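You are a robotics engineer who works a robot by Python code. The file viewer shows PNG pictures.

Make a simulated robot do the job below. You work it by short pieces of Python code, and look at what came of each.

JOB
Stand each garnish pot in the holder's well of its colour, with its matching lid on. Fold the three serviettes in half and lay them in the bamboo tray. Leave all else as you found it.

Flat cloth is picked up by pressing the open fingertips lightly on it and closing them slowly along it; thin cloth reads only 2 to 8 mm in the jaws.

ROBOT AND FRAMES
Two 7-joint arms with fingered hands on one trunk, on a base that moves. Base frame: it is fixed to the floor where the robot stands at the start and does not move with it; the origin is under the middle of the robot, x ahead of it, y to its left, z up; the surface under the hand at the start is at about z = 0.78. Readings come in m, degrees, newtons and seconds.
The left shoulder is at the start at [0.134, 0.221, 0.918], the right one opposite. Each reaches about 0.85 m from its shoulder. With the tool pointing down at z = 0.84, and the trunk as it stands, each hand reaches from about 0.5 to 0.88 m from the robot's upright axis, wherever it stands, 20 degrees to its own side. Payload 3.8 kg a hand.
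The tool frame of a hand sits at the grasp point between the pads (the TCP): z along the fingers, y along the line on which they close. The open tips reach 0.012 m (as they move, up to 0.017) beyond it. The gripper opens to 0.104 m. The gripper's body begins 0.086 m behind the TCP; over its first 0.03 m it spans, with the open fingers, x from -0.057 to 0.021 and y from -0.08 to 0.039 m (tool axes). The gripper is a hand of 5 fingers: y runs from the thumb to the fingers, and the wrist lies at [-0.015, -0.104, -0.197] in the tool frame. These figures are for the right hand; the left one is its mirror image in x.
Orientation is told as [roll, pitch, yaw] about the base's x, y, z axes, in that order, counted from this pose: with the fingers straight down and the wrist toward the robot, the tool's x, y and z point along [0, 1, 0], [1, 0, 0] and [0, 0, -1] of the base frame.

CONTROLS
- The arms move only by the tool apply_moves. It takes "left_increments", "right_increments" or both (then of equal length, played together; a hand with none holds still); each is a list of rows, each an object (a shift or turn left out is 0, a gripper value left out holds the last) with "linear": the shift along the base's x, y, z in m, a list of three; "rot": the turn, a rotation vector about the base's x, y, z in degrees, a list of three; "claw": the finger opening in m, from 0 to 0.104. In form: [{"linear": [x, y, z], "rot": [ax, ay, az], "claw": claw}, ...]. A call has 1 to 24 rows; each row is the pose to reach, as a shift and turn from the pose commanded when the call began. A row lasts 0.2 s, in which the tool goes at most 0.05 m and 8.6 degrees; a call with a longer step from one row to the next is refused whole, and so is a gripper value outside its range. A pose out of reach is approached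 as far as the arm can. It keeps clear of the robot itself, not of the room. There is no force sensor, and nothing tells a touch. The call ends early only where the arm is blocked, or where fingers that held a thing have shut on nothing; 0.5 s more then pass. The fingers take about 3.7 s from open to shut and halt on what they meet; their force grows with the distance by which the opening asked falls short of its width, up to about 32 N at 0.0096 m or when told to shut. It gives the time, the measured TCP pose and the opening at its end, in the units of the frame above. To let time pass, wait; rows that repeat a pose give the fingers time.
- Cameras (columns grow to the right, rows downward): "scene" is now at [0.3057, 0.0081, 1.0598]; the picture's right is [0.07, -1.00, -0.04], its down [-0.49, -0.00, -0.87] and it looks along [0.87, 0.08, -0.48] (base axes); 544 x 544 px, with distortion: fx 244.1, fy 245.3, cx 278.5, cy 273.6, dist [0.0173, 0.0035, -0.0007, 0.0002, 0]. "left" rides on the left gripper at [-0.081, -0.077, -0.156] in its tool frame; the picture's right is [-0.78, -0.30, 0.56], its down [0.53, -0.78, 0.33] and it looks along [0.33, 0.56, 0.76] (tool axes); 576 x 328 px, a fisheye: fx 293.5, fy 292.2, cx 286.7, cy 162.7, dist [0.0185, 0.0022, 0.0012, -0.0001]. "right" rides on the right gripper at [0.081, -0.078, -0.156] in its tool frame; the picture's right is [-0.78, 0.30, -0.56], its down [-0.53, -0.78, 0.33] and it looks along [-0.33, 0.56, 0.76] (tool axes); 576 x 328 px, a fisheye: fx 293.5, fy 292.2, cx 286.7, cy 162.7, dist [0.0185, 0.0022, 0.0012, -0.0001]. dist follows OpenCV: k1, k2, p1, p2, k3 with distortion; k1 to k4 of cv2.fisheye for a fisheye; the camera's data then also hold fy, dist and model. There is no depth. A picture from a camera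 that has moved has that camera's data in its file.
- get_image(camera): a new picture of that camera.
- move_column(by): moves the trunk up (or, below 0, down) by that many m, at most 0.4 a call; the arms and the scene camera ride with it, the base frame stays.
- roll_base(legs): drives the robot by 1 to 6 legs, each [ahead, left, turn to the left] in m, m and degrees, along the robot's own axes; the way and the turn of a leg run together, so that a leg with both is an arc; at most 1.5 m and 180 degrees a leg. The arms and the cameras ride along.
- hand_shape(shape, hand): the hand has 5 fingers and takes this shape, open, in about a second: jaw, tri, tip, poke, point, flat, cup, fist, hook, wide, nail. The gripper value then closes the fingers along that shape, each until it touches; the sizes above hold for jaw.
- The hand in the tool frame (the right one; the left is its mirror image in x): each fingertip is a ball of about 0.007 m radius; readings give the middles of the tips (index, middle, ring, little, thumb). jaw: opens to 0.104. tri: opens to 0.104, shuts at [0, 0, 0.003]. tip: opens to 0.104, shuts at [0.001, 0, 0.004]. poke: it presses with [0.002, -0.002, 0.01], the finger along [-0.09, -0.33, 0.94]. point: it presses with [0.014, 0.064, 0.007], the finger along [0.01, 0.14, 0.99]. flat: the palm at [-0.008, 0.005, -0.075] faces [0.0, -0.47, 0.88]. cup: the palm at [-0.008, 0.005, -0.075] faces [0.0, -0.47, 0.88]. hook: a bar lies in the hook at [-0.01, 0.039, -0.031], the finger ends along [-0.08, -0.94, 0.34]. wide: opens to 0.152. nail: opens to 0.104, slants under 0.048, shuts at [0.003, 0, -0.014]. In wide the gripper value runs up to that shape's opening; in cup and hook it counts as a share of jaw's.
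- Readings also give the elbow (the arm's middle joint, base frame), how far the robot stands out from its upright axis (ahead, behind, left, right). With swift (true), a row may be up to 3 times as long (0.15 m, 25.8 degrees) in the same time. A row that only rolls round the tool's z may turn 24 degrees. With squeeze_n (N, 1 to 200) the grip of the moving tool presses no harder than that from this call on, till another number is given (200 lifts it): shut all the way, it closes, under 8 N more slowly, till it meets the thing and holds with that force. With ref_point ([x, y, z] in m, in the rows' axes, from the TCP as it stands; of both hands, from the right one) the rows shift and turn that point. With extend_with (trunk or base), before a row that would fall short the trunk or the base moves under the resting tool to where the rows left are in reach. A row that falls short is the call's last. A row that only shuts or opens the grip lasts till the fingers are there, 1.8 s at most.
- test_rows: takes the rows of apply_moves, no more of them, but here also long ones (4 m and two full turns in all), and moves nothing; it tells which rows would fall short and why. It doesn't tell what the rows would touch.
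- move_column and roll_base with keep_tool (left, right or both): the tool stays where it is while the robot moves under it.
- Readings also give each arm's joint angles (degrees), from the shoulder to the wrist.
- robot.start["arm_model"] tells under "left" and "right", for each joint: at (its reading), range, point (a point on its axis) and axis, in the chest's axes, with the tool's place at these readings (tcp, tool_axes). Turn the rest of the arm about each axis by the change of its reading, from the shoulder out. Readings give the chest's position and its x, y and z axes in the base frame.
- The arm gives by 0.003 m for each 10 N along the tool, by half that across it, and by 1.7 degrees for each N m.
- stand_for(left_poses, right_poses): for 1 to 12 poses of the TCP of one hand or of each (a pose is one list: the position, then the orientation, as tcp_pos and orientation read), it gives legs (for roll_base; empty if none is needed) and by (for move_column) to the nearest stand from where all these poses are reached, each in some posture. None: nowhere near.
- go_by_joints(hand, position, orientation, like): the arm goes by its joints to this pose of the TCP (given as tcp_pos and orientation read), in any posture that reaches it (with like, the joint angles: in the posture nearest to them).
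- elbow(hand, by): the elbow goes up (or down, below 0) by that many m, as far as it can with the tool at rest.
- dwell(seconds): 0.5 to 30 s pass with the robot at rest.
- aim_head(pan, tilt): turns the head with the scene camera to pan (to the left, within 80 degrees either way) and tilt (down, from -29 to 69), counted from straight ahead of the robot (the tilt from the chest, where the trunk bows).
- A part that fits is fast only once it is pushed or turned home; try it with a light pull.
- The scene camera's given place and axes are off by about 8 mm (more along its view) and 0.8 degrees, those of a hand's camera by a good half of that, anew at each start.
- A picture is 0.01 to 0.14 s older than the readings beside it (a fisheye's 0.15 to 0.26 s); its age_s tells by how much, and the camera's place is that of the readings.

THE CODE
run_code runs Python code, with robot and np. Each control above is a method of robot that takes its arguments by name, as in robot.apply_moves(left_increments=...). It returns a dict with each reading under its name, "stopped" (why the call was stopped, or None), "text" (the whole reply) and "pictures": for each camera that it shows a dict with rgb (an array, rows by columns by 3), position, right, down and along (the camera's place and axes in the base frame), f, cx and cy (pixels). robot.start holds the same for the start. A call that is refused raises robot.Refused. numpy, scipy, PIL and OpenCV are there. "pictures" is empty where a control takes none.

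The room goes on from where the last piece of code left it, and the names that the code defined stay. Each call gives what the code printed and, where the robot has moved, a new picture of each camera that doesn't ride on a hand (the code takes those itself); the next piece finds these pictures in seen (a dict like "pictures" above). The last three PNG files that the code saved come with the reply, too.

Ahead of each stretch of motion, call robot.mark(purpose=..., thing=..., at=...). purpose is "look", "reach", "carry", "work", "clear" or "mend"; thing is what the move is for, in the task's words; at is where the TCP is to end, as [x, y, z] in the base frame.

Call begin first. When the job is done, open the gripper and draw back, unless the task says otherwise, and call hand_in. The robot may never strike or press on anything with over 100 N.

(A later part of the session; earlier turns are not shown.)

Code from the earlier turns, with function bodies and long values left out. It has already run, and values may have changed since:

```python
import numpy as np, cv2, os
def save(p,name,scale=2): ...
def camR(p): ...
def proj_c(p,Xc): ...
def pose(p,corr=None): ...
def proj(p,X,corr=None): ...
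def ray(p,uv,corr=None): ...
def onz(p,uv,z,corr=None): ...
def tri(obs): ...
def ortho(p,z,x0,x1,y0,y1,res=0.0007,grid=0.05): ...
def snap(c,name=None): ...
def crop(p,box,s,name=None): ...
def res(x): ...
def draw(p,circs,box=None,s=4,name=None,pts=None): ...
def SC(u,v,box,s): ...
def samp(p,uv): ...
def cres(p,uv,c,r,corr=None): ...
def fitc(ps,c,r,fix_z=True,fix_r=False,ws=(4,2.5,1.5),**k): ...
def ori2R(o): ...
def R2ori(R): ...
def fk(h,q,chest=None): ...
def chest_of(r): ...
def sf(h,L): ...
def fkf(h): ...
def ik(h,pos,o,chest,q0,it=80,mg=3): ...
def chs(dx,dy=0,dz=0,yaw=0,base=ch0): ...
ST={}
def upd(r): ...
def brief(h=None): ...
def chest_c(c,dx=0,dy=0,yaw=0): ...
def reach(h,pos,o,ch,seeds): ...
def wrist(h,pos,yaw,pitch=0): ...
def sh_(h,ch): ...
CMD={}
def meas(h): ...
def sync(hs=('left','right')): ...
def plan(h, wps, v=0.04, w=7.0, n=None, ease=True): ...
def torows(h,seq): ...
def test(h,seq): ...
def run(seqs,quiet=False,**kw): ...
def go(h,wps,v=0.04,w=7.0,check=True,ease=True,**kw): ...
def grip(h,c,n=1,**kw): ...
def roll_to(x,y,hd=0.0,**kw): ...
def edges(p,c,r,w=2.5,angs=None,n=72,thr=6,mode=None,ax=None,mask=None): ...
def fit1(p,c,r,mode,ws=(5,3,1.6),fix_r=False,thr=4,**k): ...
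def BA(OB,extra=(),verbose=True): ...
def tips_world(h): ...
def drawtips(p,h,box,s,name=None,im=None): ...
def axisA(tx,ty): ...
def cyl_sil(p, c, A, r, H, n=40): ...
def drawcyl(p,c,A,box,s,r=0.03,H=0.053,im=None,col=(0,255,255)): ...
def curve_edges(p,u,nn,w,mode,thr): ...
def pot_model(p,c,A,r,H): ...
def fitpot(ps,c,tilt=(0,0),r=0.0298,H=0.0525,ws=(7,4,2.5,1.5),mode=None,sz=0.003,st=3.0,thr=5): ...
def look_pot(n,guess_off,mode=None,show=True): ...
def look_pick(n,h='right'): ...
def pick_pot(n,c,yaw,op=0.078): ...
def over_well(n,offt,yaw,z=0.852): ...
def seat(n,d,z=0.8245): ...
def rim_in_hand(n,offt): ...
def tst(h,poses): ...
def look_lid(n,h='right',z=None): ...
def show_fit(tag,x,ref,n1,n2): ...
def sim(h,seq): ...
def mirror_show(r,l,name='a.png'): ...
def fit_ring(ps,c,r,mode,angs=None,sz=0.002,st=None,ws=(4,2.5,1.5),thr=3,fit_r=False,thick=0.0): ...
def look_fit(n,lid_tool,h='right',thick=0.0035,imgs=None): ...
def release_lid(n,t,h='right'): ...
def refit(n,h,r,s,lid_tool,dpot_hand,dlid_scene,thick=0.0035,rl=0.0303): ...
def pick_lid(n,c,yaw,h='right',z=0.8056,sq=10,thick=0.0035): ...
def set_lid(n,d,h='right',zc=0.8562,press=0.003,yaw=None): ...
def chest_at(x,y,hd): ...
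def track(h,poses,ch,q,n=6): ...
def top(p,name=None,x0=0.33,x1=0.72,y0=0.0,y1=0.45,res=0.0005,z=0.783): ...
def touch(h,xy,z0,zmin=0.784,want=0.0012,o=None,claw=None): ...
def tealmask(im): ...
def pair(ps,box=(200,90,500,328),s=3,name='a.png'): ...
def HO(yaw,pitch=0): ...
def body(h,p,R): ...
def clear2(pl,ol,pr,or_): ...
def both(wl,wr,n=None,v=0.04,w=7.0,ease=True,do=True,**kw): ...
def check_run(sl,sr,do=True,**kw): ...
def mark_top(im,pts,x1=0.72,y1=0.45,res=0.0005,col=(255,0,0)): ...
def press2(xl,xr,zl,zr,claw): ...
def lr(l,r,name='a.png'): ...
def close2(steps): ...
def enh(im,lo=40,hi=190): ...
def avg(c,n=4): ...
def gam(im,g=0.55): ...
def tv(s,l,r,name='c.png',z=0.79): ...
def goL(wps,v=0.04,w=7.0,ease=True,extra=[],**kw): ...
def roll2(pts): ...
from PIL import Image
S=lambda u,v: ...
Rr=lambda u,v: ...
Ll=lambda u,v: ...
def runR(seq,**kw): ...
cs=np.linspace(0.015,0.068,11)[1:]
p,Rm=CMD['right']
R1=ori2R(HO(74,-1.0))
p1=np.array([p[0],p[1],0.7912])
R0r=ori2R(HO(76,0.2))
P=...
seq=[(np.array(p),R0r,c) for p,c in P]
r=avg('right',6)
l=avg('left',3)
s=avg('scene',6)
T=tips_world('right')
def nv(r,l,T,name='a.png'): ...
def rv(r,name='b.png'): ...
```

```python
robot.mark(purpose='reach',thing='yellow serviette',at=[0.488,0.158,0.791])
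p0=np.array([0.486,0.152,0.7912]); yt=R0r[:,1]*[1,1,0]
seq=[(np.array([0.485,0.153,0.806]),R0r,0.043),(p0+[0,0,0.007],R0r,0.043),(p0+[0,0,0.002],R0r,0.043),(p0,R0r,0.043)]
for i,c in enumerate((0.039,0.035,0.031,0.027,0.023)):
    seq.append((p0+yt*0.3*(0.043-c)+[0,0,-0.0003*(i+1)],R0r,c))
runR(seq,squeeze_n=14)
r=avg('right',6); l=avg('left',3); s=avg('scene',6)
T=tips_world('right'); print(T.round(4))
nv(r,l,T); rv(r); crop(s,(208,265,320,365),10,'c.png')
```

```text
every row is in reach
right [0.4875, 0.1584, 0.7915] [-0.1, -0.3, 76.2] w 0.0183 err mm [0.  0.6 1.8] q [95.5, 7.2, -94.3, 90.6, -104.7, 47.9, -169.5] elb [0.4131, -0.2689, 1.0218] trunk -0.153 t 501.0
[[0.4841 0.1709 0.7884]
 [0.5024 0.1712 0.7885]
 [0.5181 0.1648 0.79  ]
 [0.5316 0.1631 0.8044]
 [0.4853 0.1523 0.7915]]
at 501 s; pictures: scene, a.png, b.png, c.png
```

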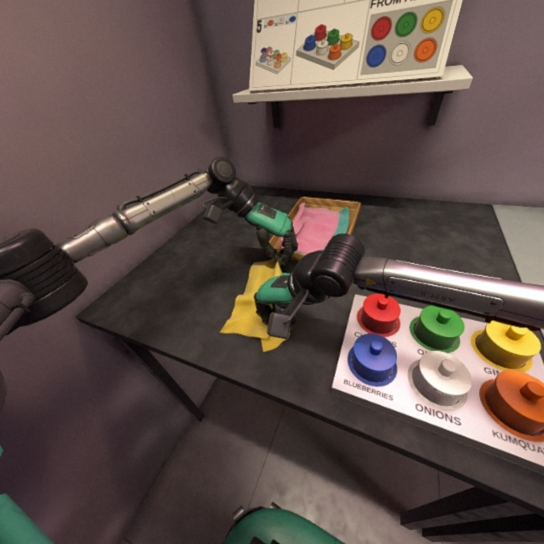

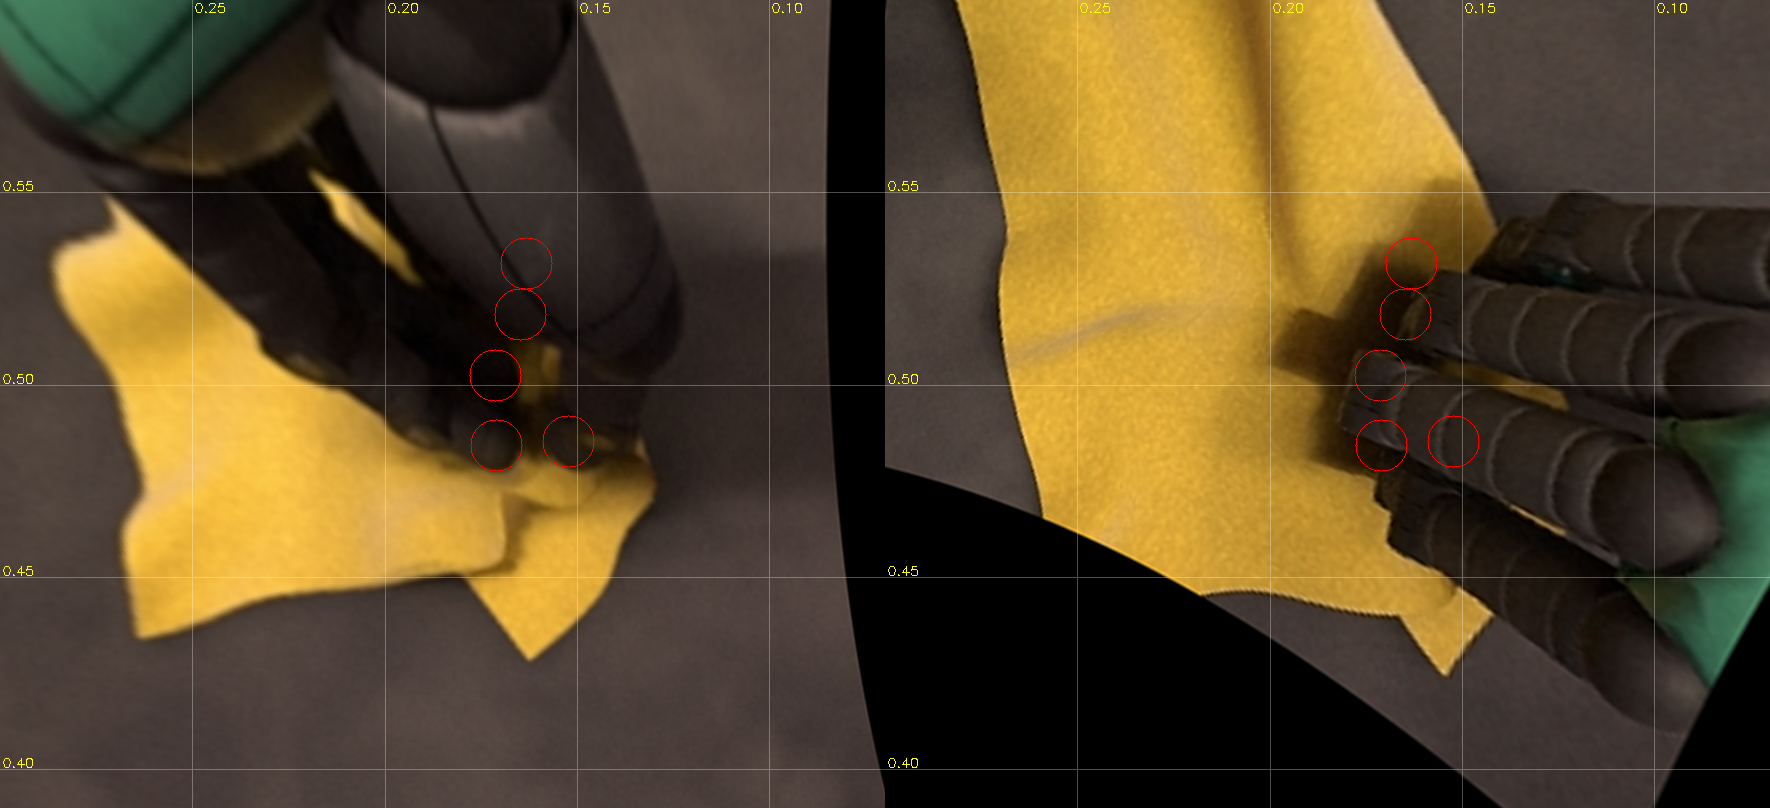

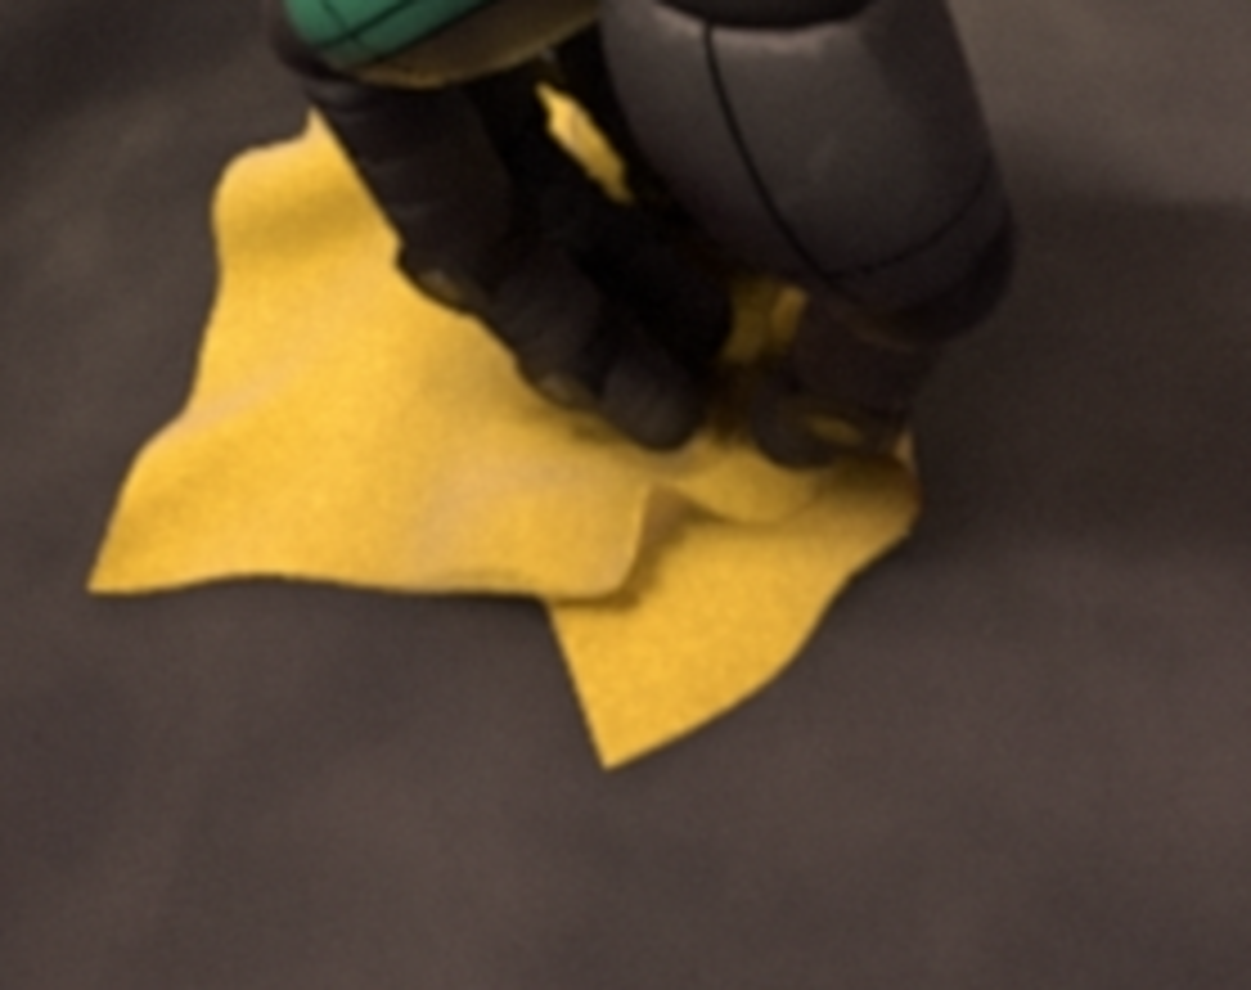

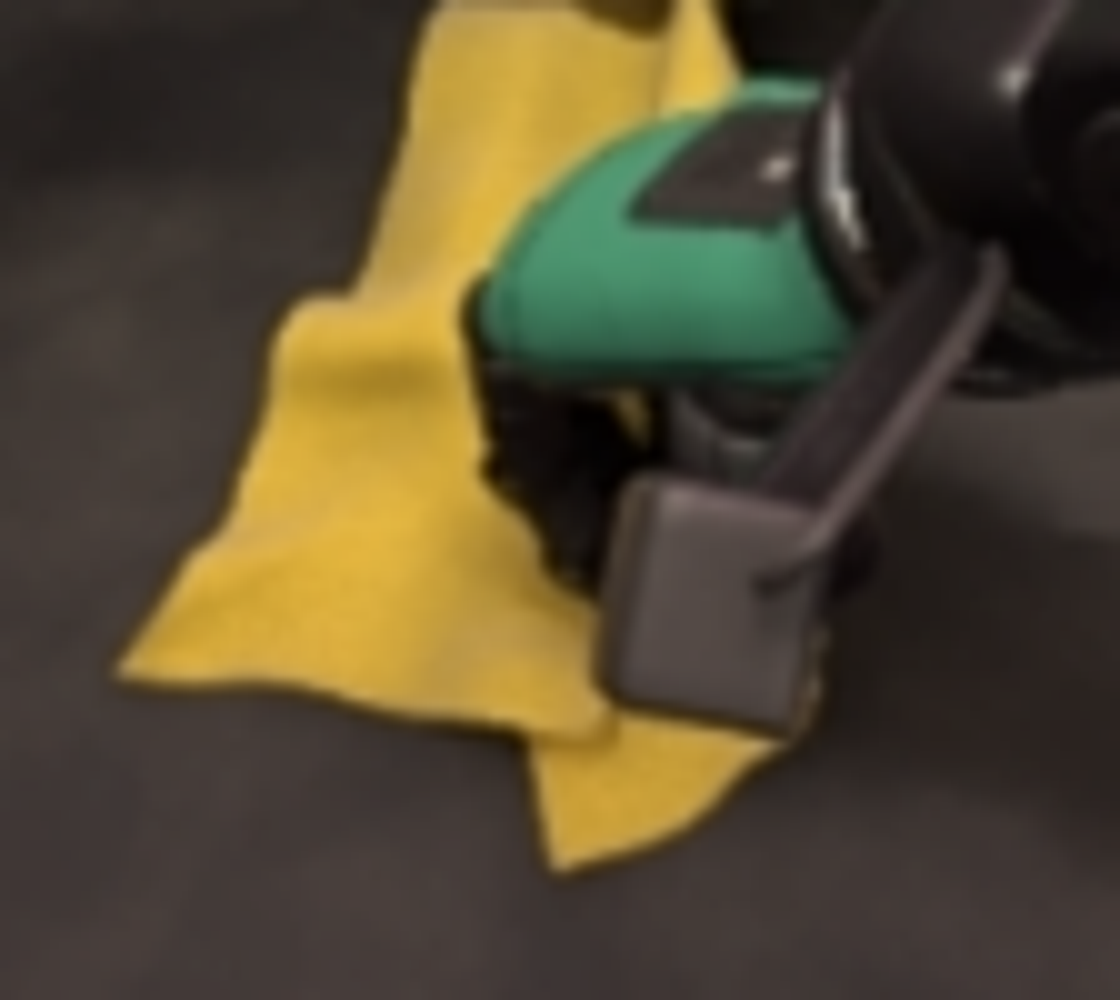

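```python
r=avg('right',10)
g=np.uint8(255*(r['rgb']/255.)**0.65)
Image.fromarray(g).crop((225,165,330,265)).resize((1260,1200),Image.LANCZOS).rotate(90,expand=True).save('a.png')
print(ST['right_fingertips'])
```

```text
[[0.0063, 0.0113, 0.0031], [-0.0114, 0.016, 0.0031], [-0.0282, 0.0135, 0.0016], [-0.0417, 0.0151, -0.0127], [0.0007, -0.0065, 0.0]]
at 501 s; pictures: a.png
```

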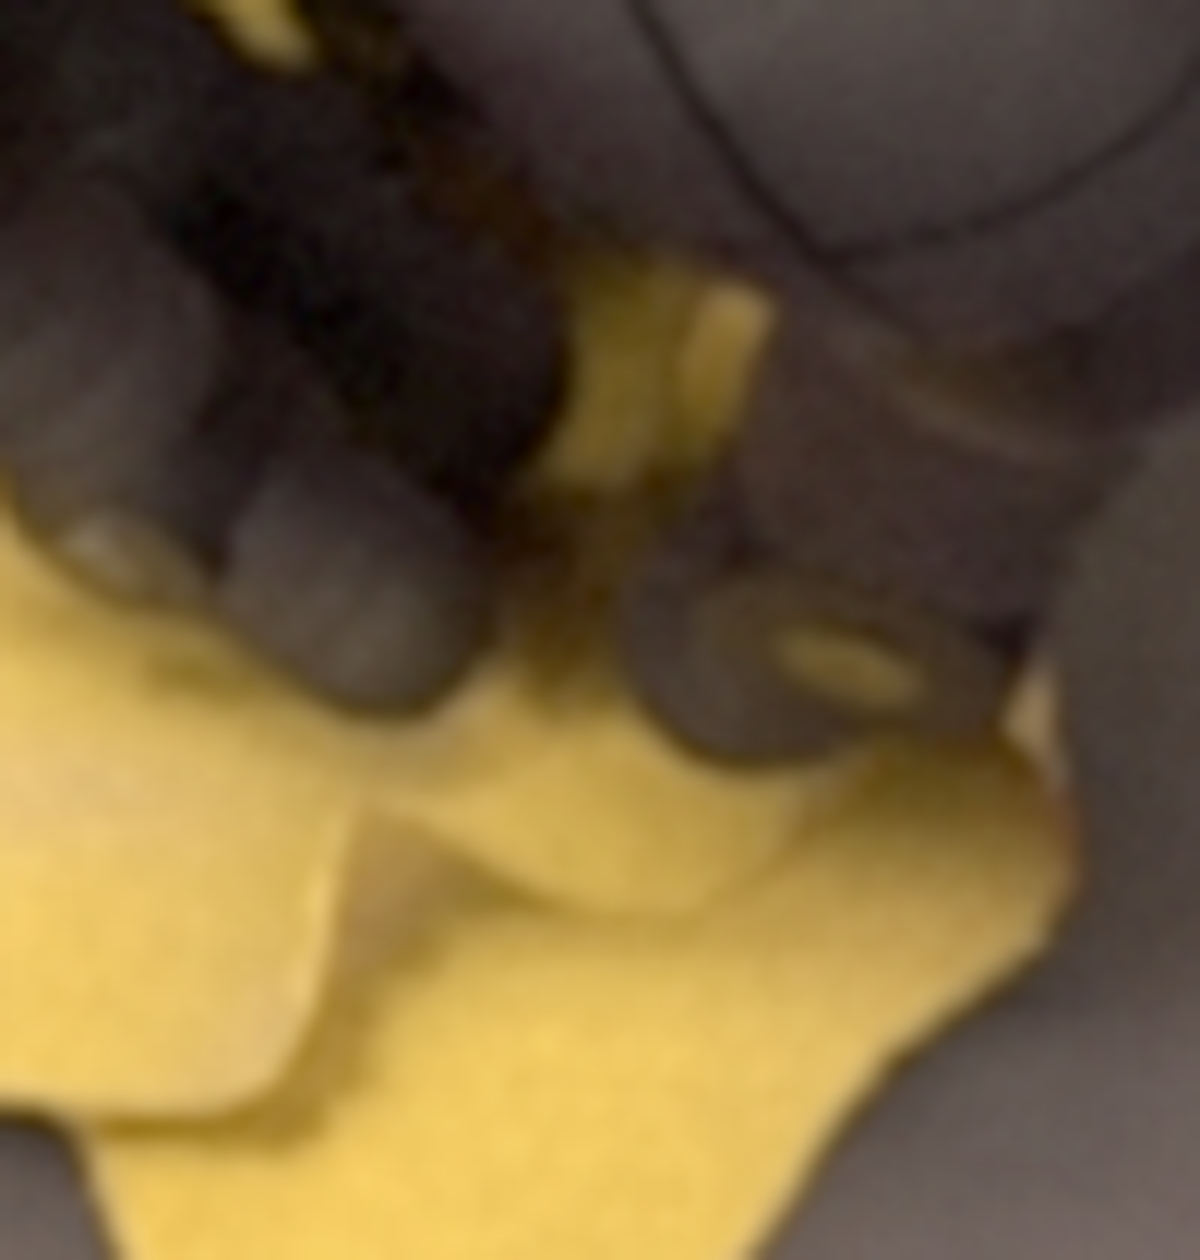

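```python
robot.mark(purpose='mend',thing='yellow serviette',at=[0.485,0.165,0.812])
p,_=CMD['right']
seq=[(p+[0,0,0.006],R0r,0.023),(p+[0,0,0.015],R0r,0.023),(np.array([0.487,0.160,0.813]),R0r,0.027),(np.array([0.486,0.163,0.815]),R0r,0.033),(np.array([0.485,0.165,0.815]),R0r,0.038)]
runR(seq)
r=avg('right',8); l=avg('left',3); s=avg('scene',6)
T=tips_world('right'); print(T.round(4))
def rz(r,name='b.png'):
    g=np.uint8(255*(r['rgb']/255.)**0.7); Image.fromarray(g).crop((190,130,340,300)).resize((1125,1275),Image.LANCZOS).rotate(90,expand=True).save(name)
nv(r,l,T); rz(r); crop(s,(208,265,320,365),10,'c.png')
```

```text
every row is in reach
right [0.4851, 0.1653, 0.8153] [0.0, -0.2, 76.1] w 0.0376 err mm [0.1 0.3 0.3] q [97.6, 6.2, -92.6, 90.8, -103.0, 50.2, -168.7] elb [0.4148, -0.264, 1.0339] trunk -0.153 t 503.0
[[0.4855 0.1923 0.8117]
 [0.5024 0.1882 0.8116]
 [0.5187 0.1845 0.8153]
 [0.5328 0.1819 0.8276]
 [0.4786 0.1392 0.8122]]
at 503 s; pictures: scene, a.png, b.png, c.png
```

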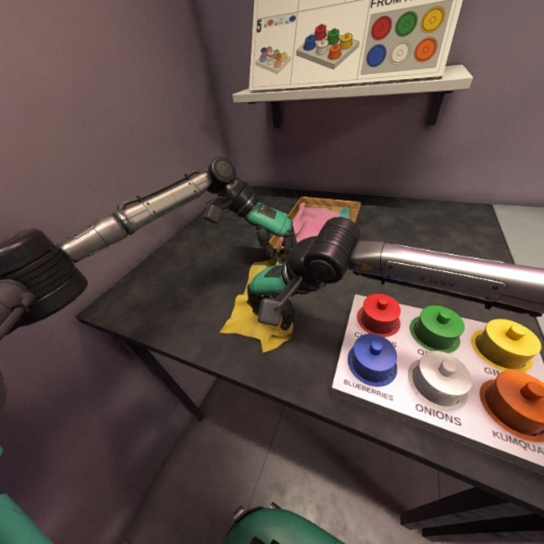

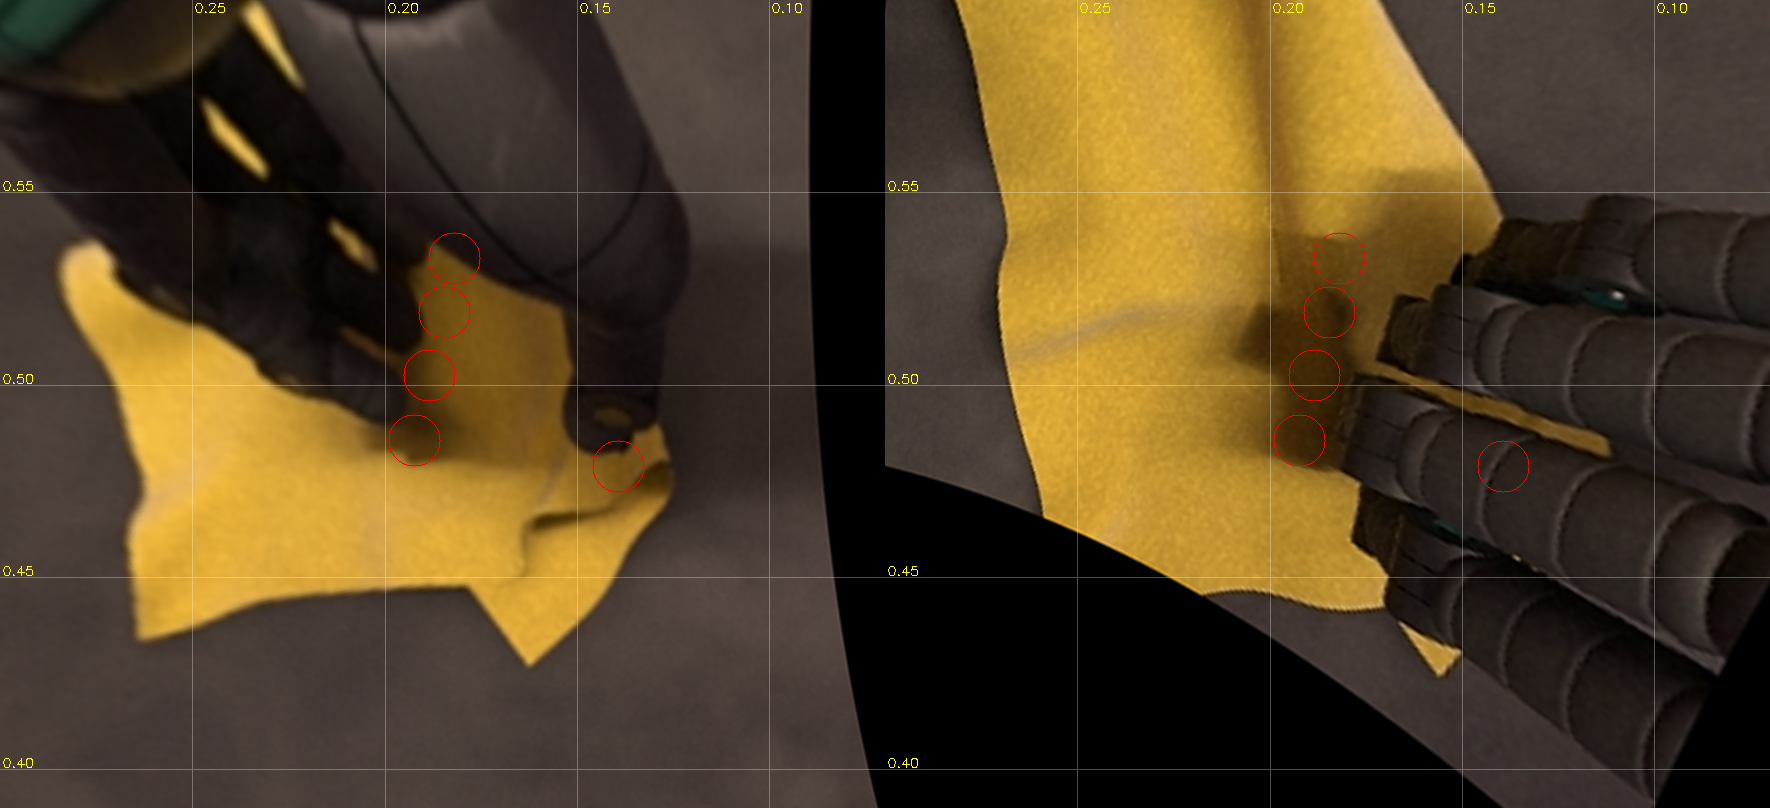

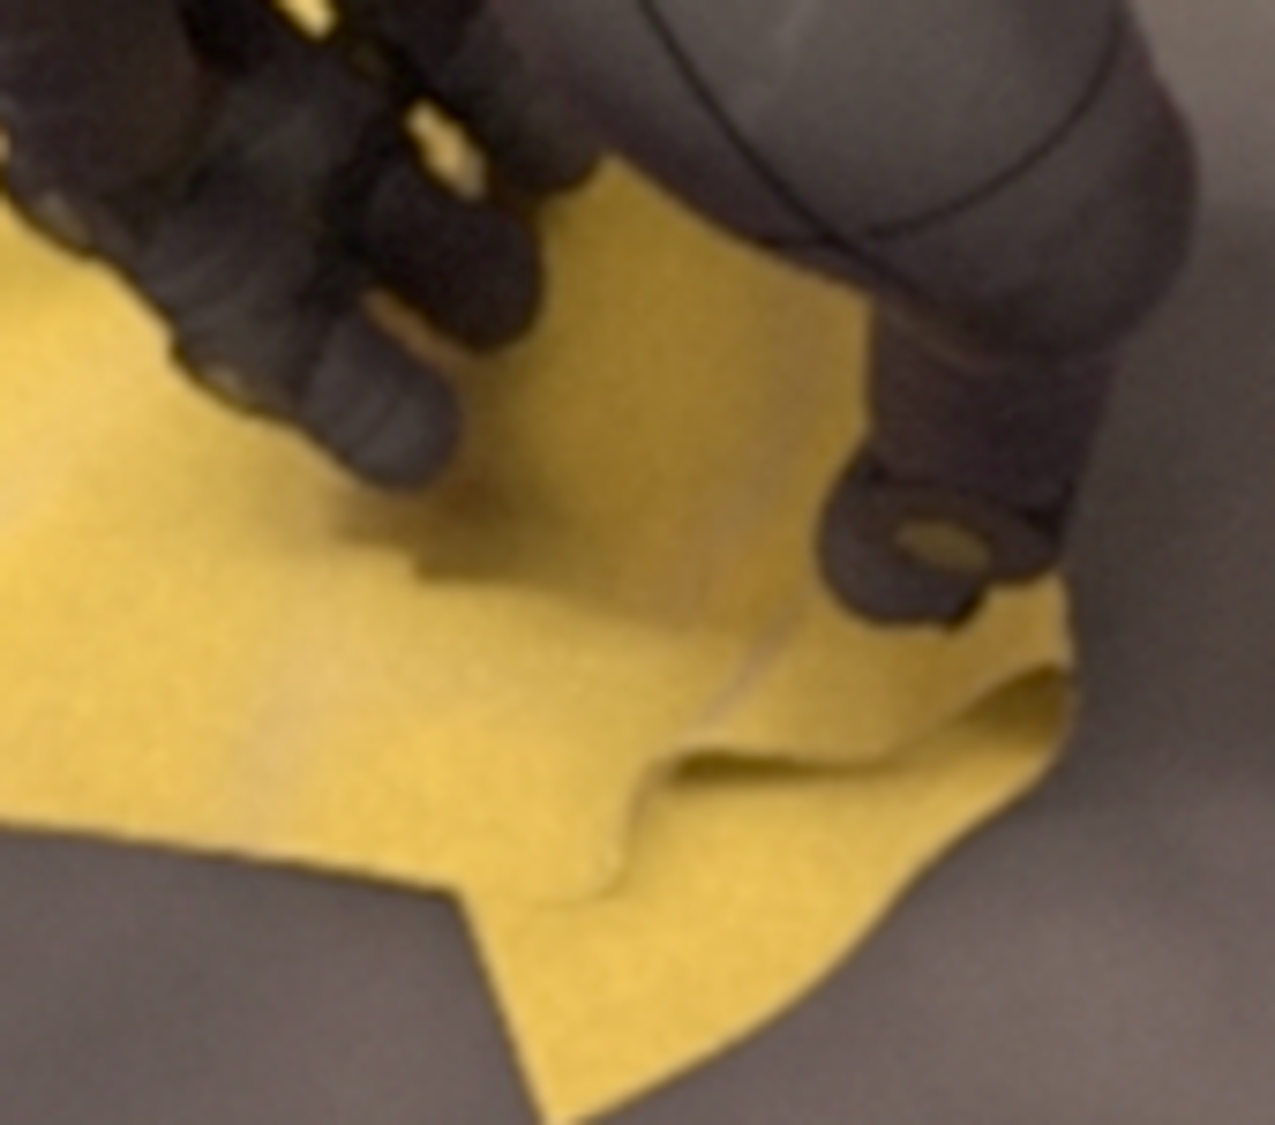

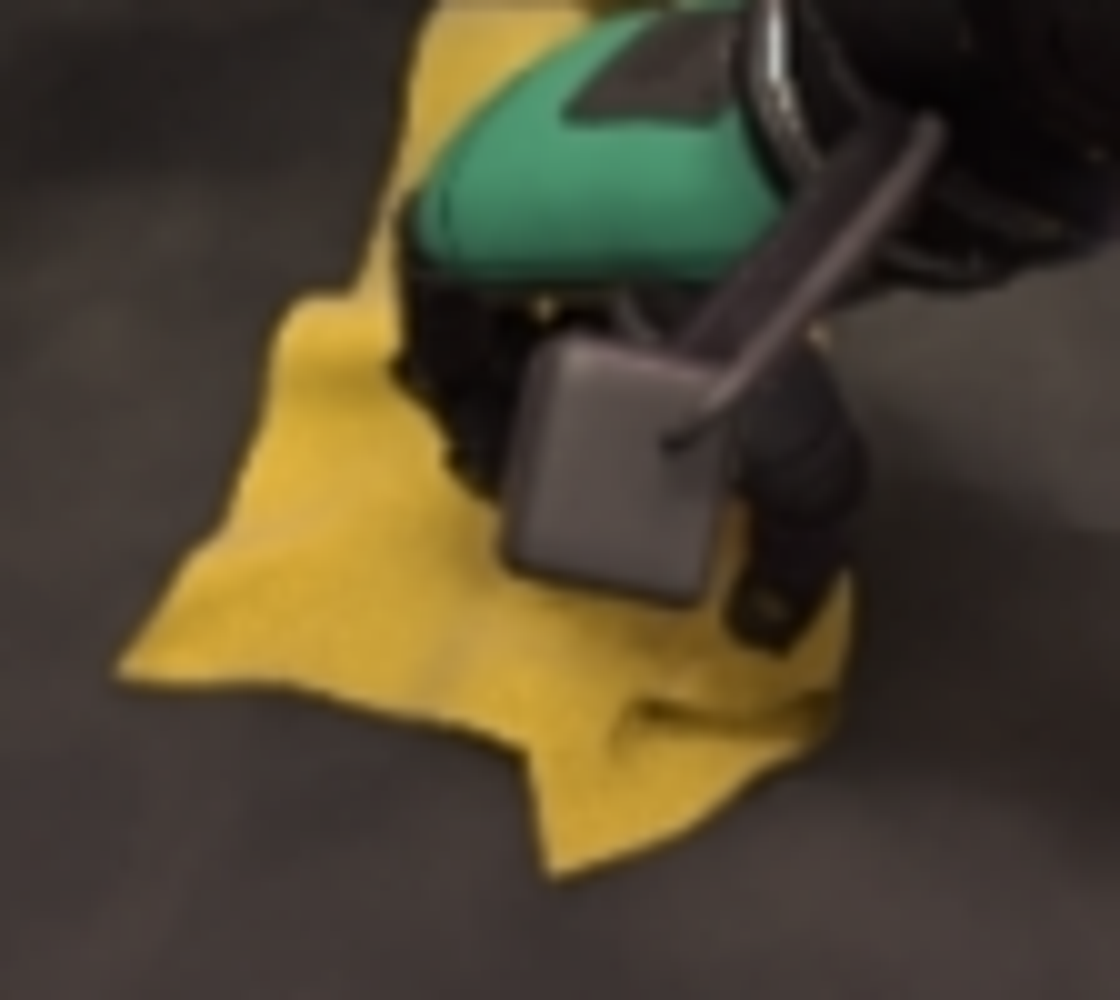

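```python
robot.mark(purpose='reach',thing='yellow serviette',at=[0.481,0.156,0.789])
Rn=ori2R(HO(72,-2.3)); yt=Rn[:,1]*[1,1,0]
p0=np.array([0.4845,0.166,0.7895])
seq=[(np.array([0.4845,0.166,0.807]),ori2R(HO(73,-1.5)),0.041),(p0+[0,0,0.009],Rn,0.041),(p0+[0,0,0.003],Rn,0.041),(p0,Rn,0.041)]
for i,c in enumerate((0.037,0.033,0.029)):
    seq.append((p0-yt*0.6*(0.041-c)+[0,0,-0.0003*(i+1)],Rn,c))
runR(seq,squeeze_n=14)
r=avg('right',8); l=avg('left',3)
T=tips_world('right'); print(T.round(4))
nv(r,l,T); rz(r)
```

```text
every row is in reach
right [0.4829, 0.1616, 0.7917] [-0.4, 1.6, 72.6] w 0.0242 err mm [0.6 2.4 3.1] q [96.8, 5.5, -95.2, 90.9, -107.5, 50.1, -162.5] elb [0.414, -0.2601, 1.0281] trunk -0.153 t 504.8
[[0.4813 0.1761 0.7903]
 [0.499  0.177  0.7889]
 [0.5142 0.1676 0.7911]
 [0.5292 0.166  0.8031]
 [0.4794 0.1547 0.7914]]
at 505 s; pictures: scene, a.png, b.png
```

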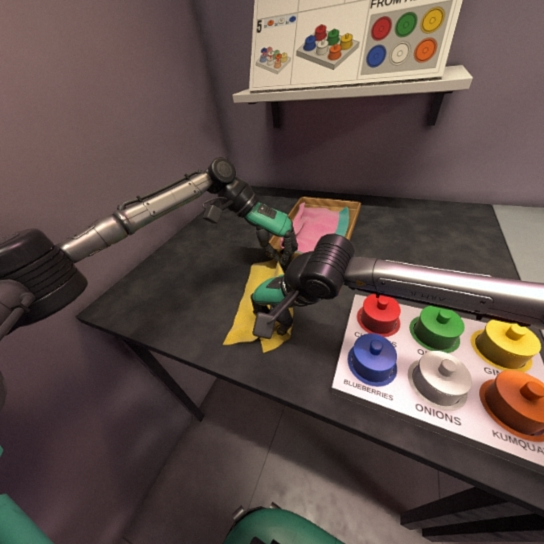

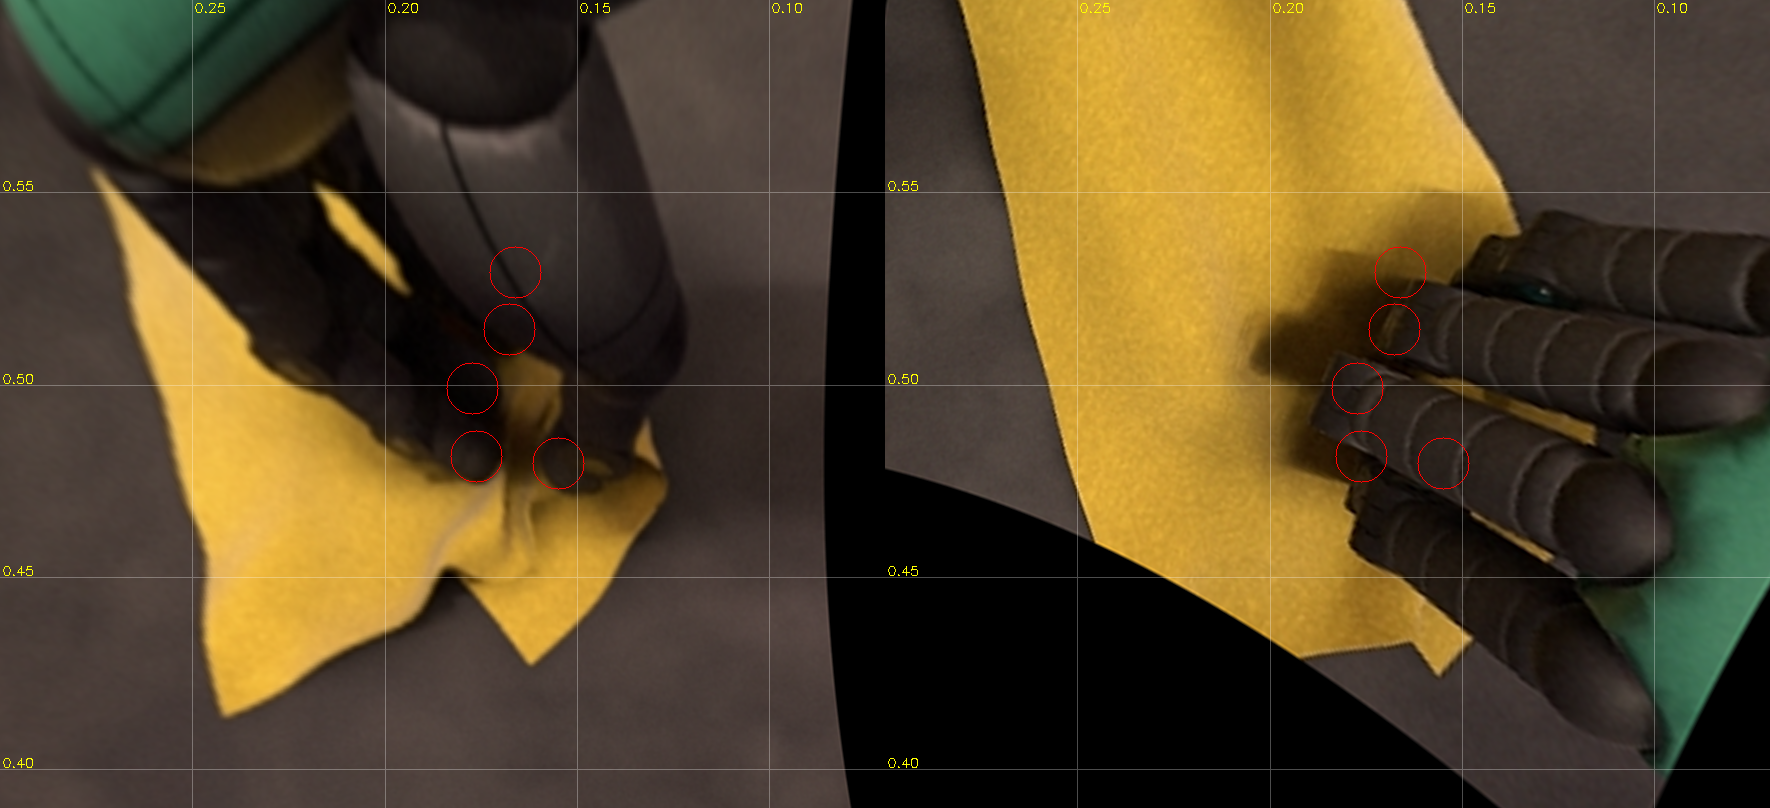

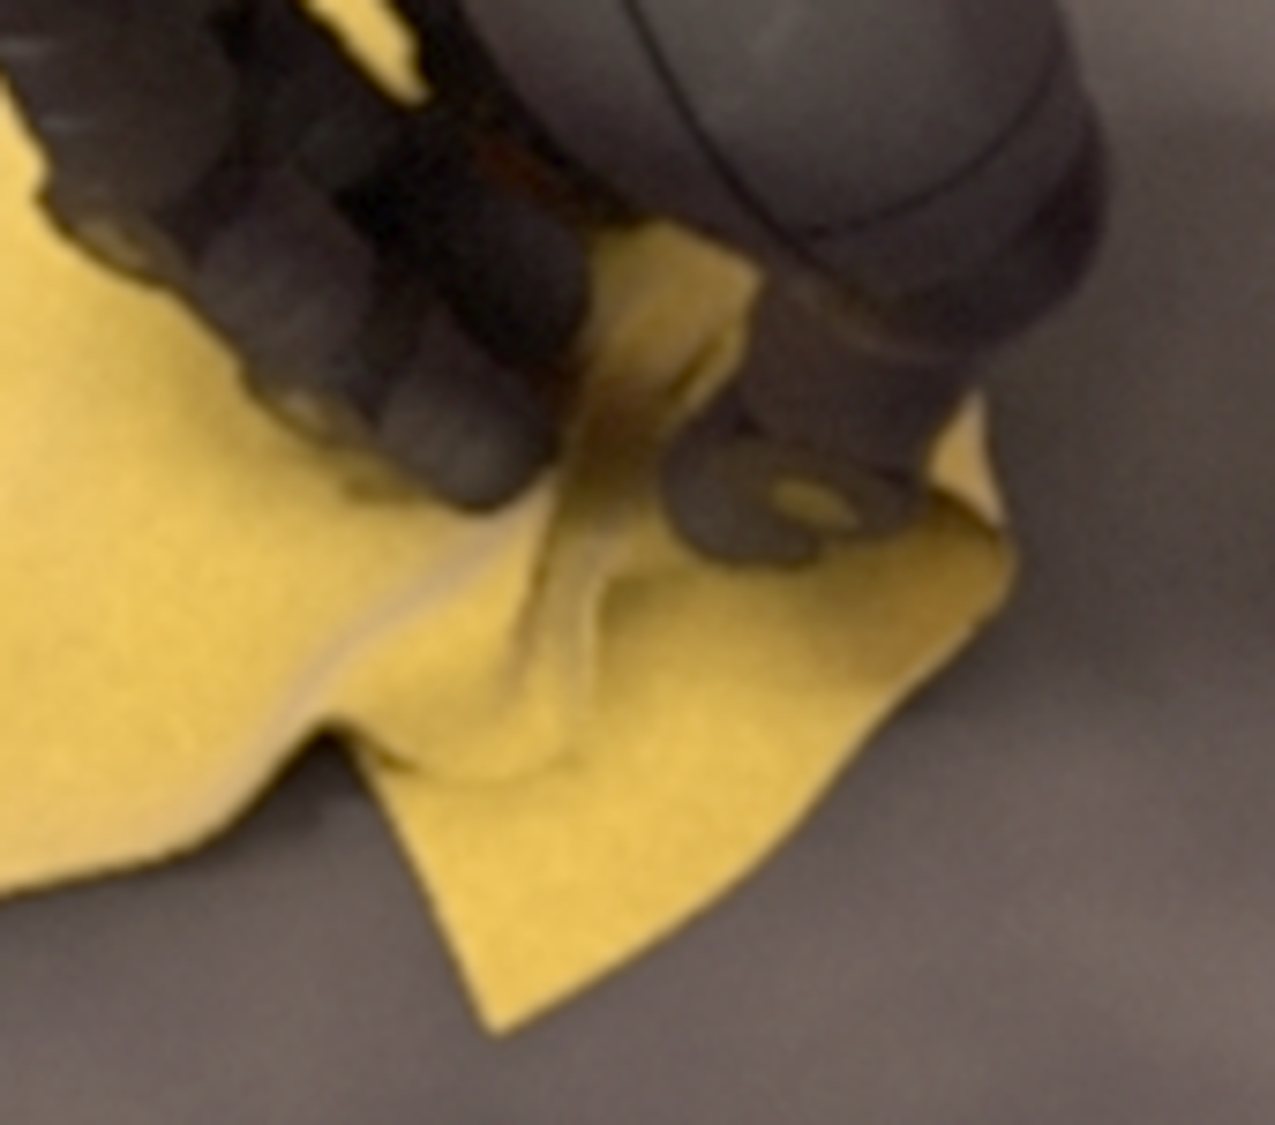

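```python
robot.mark(purpose='reach',thing='yellow serviette',at=[0.482,0.16,0.816])
p,_=CMD['right']
seq=[(p-yt*0.0008*min(i+1,3)+[0,0,0.0005*i],Rn,c) for i,c in enumerate((0.024,0.019,0.014,0.009,0.004,0.0,0.0))]
runR(seq,squeeze_n=15)
print(ST['right_fingertips'])
p,_=CMD['right']
runR([(p+d,Rn,None) for d in([0,0,0.005],[0.001,0.002,0.013],[0.002,0.004,0.022],[0.002,0.005,0.026])])
print(ST['right_fingertips'])
r=avg('right',8); l=avg('left',3); s=avg('scene',4)
T=tips_world('right'); print(T.round(4))
nv(r,l,T); rz(r); crop(s,(208,245,320,365),9,'c.png')
```

```text
every row is in reach
right [0.4828, 0.1583, 0.7933] [-0.3, 1.8, 72.5] w 0.0104 err mm [1.3 1.4 1.7] q [97.0, 6.0, -95.1, 91.5, -107.2, 50.5, -162.5] elb [0.414, -0.263, 1.0299] trunk -0.153 t 507.2
[[0.0048, 0.0122, 0.004], [-0.0113, 0.0147, 0.0029], [-0.0281, 0.0078, -0.0001], [-0.0433, 0.0111, -0.0122], [-0.0002, -0.0026, 0.0005]]
every row is in reach
right [0.4841, 0.1623, 0.8175] [-0.2, 2.1, 72.5] w 0.0104 err mm [ 0.6  0.4 -0.1] q [99.0, 5.3, -93.1, 91.1, -104.6, 52.8, -163.1] elb [0.416, -0.259, 1.041] trunk -0.153 t 508.3
[[0.0055, 0.0119, 0.0039], [-0.0107, 0.0149, 0.0038], [-0.0281, 0.0078, -0.0001], [-0.0433, 0.0111, -0.0122], [0.0008, -0.0023, -0.0002]]
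[[0.4824 0.1752 0.8131]
 [0.4988 0.1731 0.8132]
 [0.5132 0.1613 0.8174]
 [0.5288 0.1603 0.8294]
 [0.4826 0.1604 0.8178]]
at 508 s; pictures: scene, a.png, b.png, c.png
```

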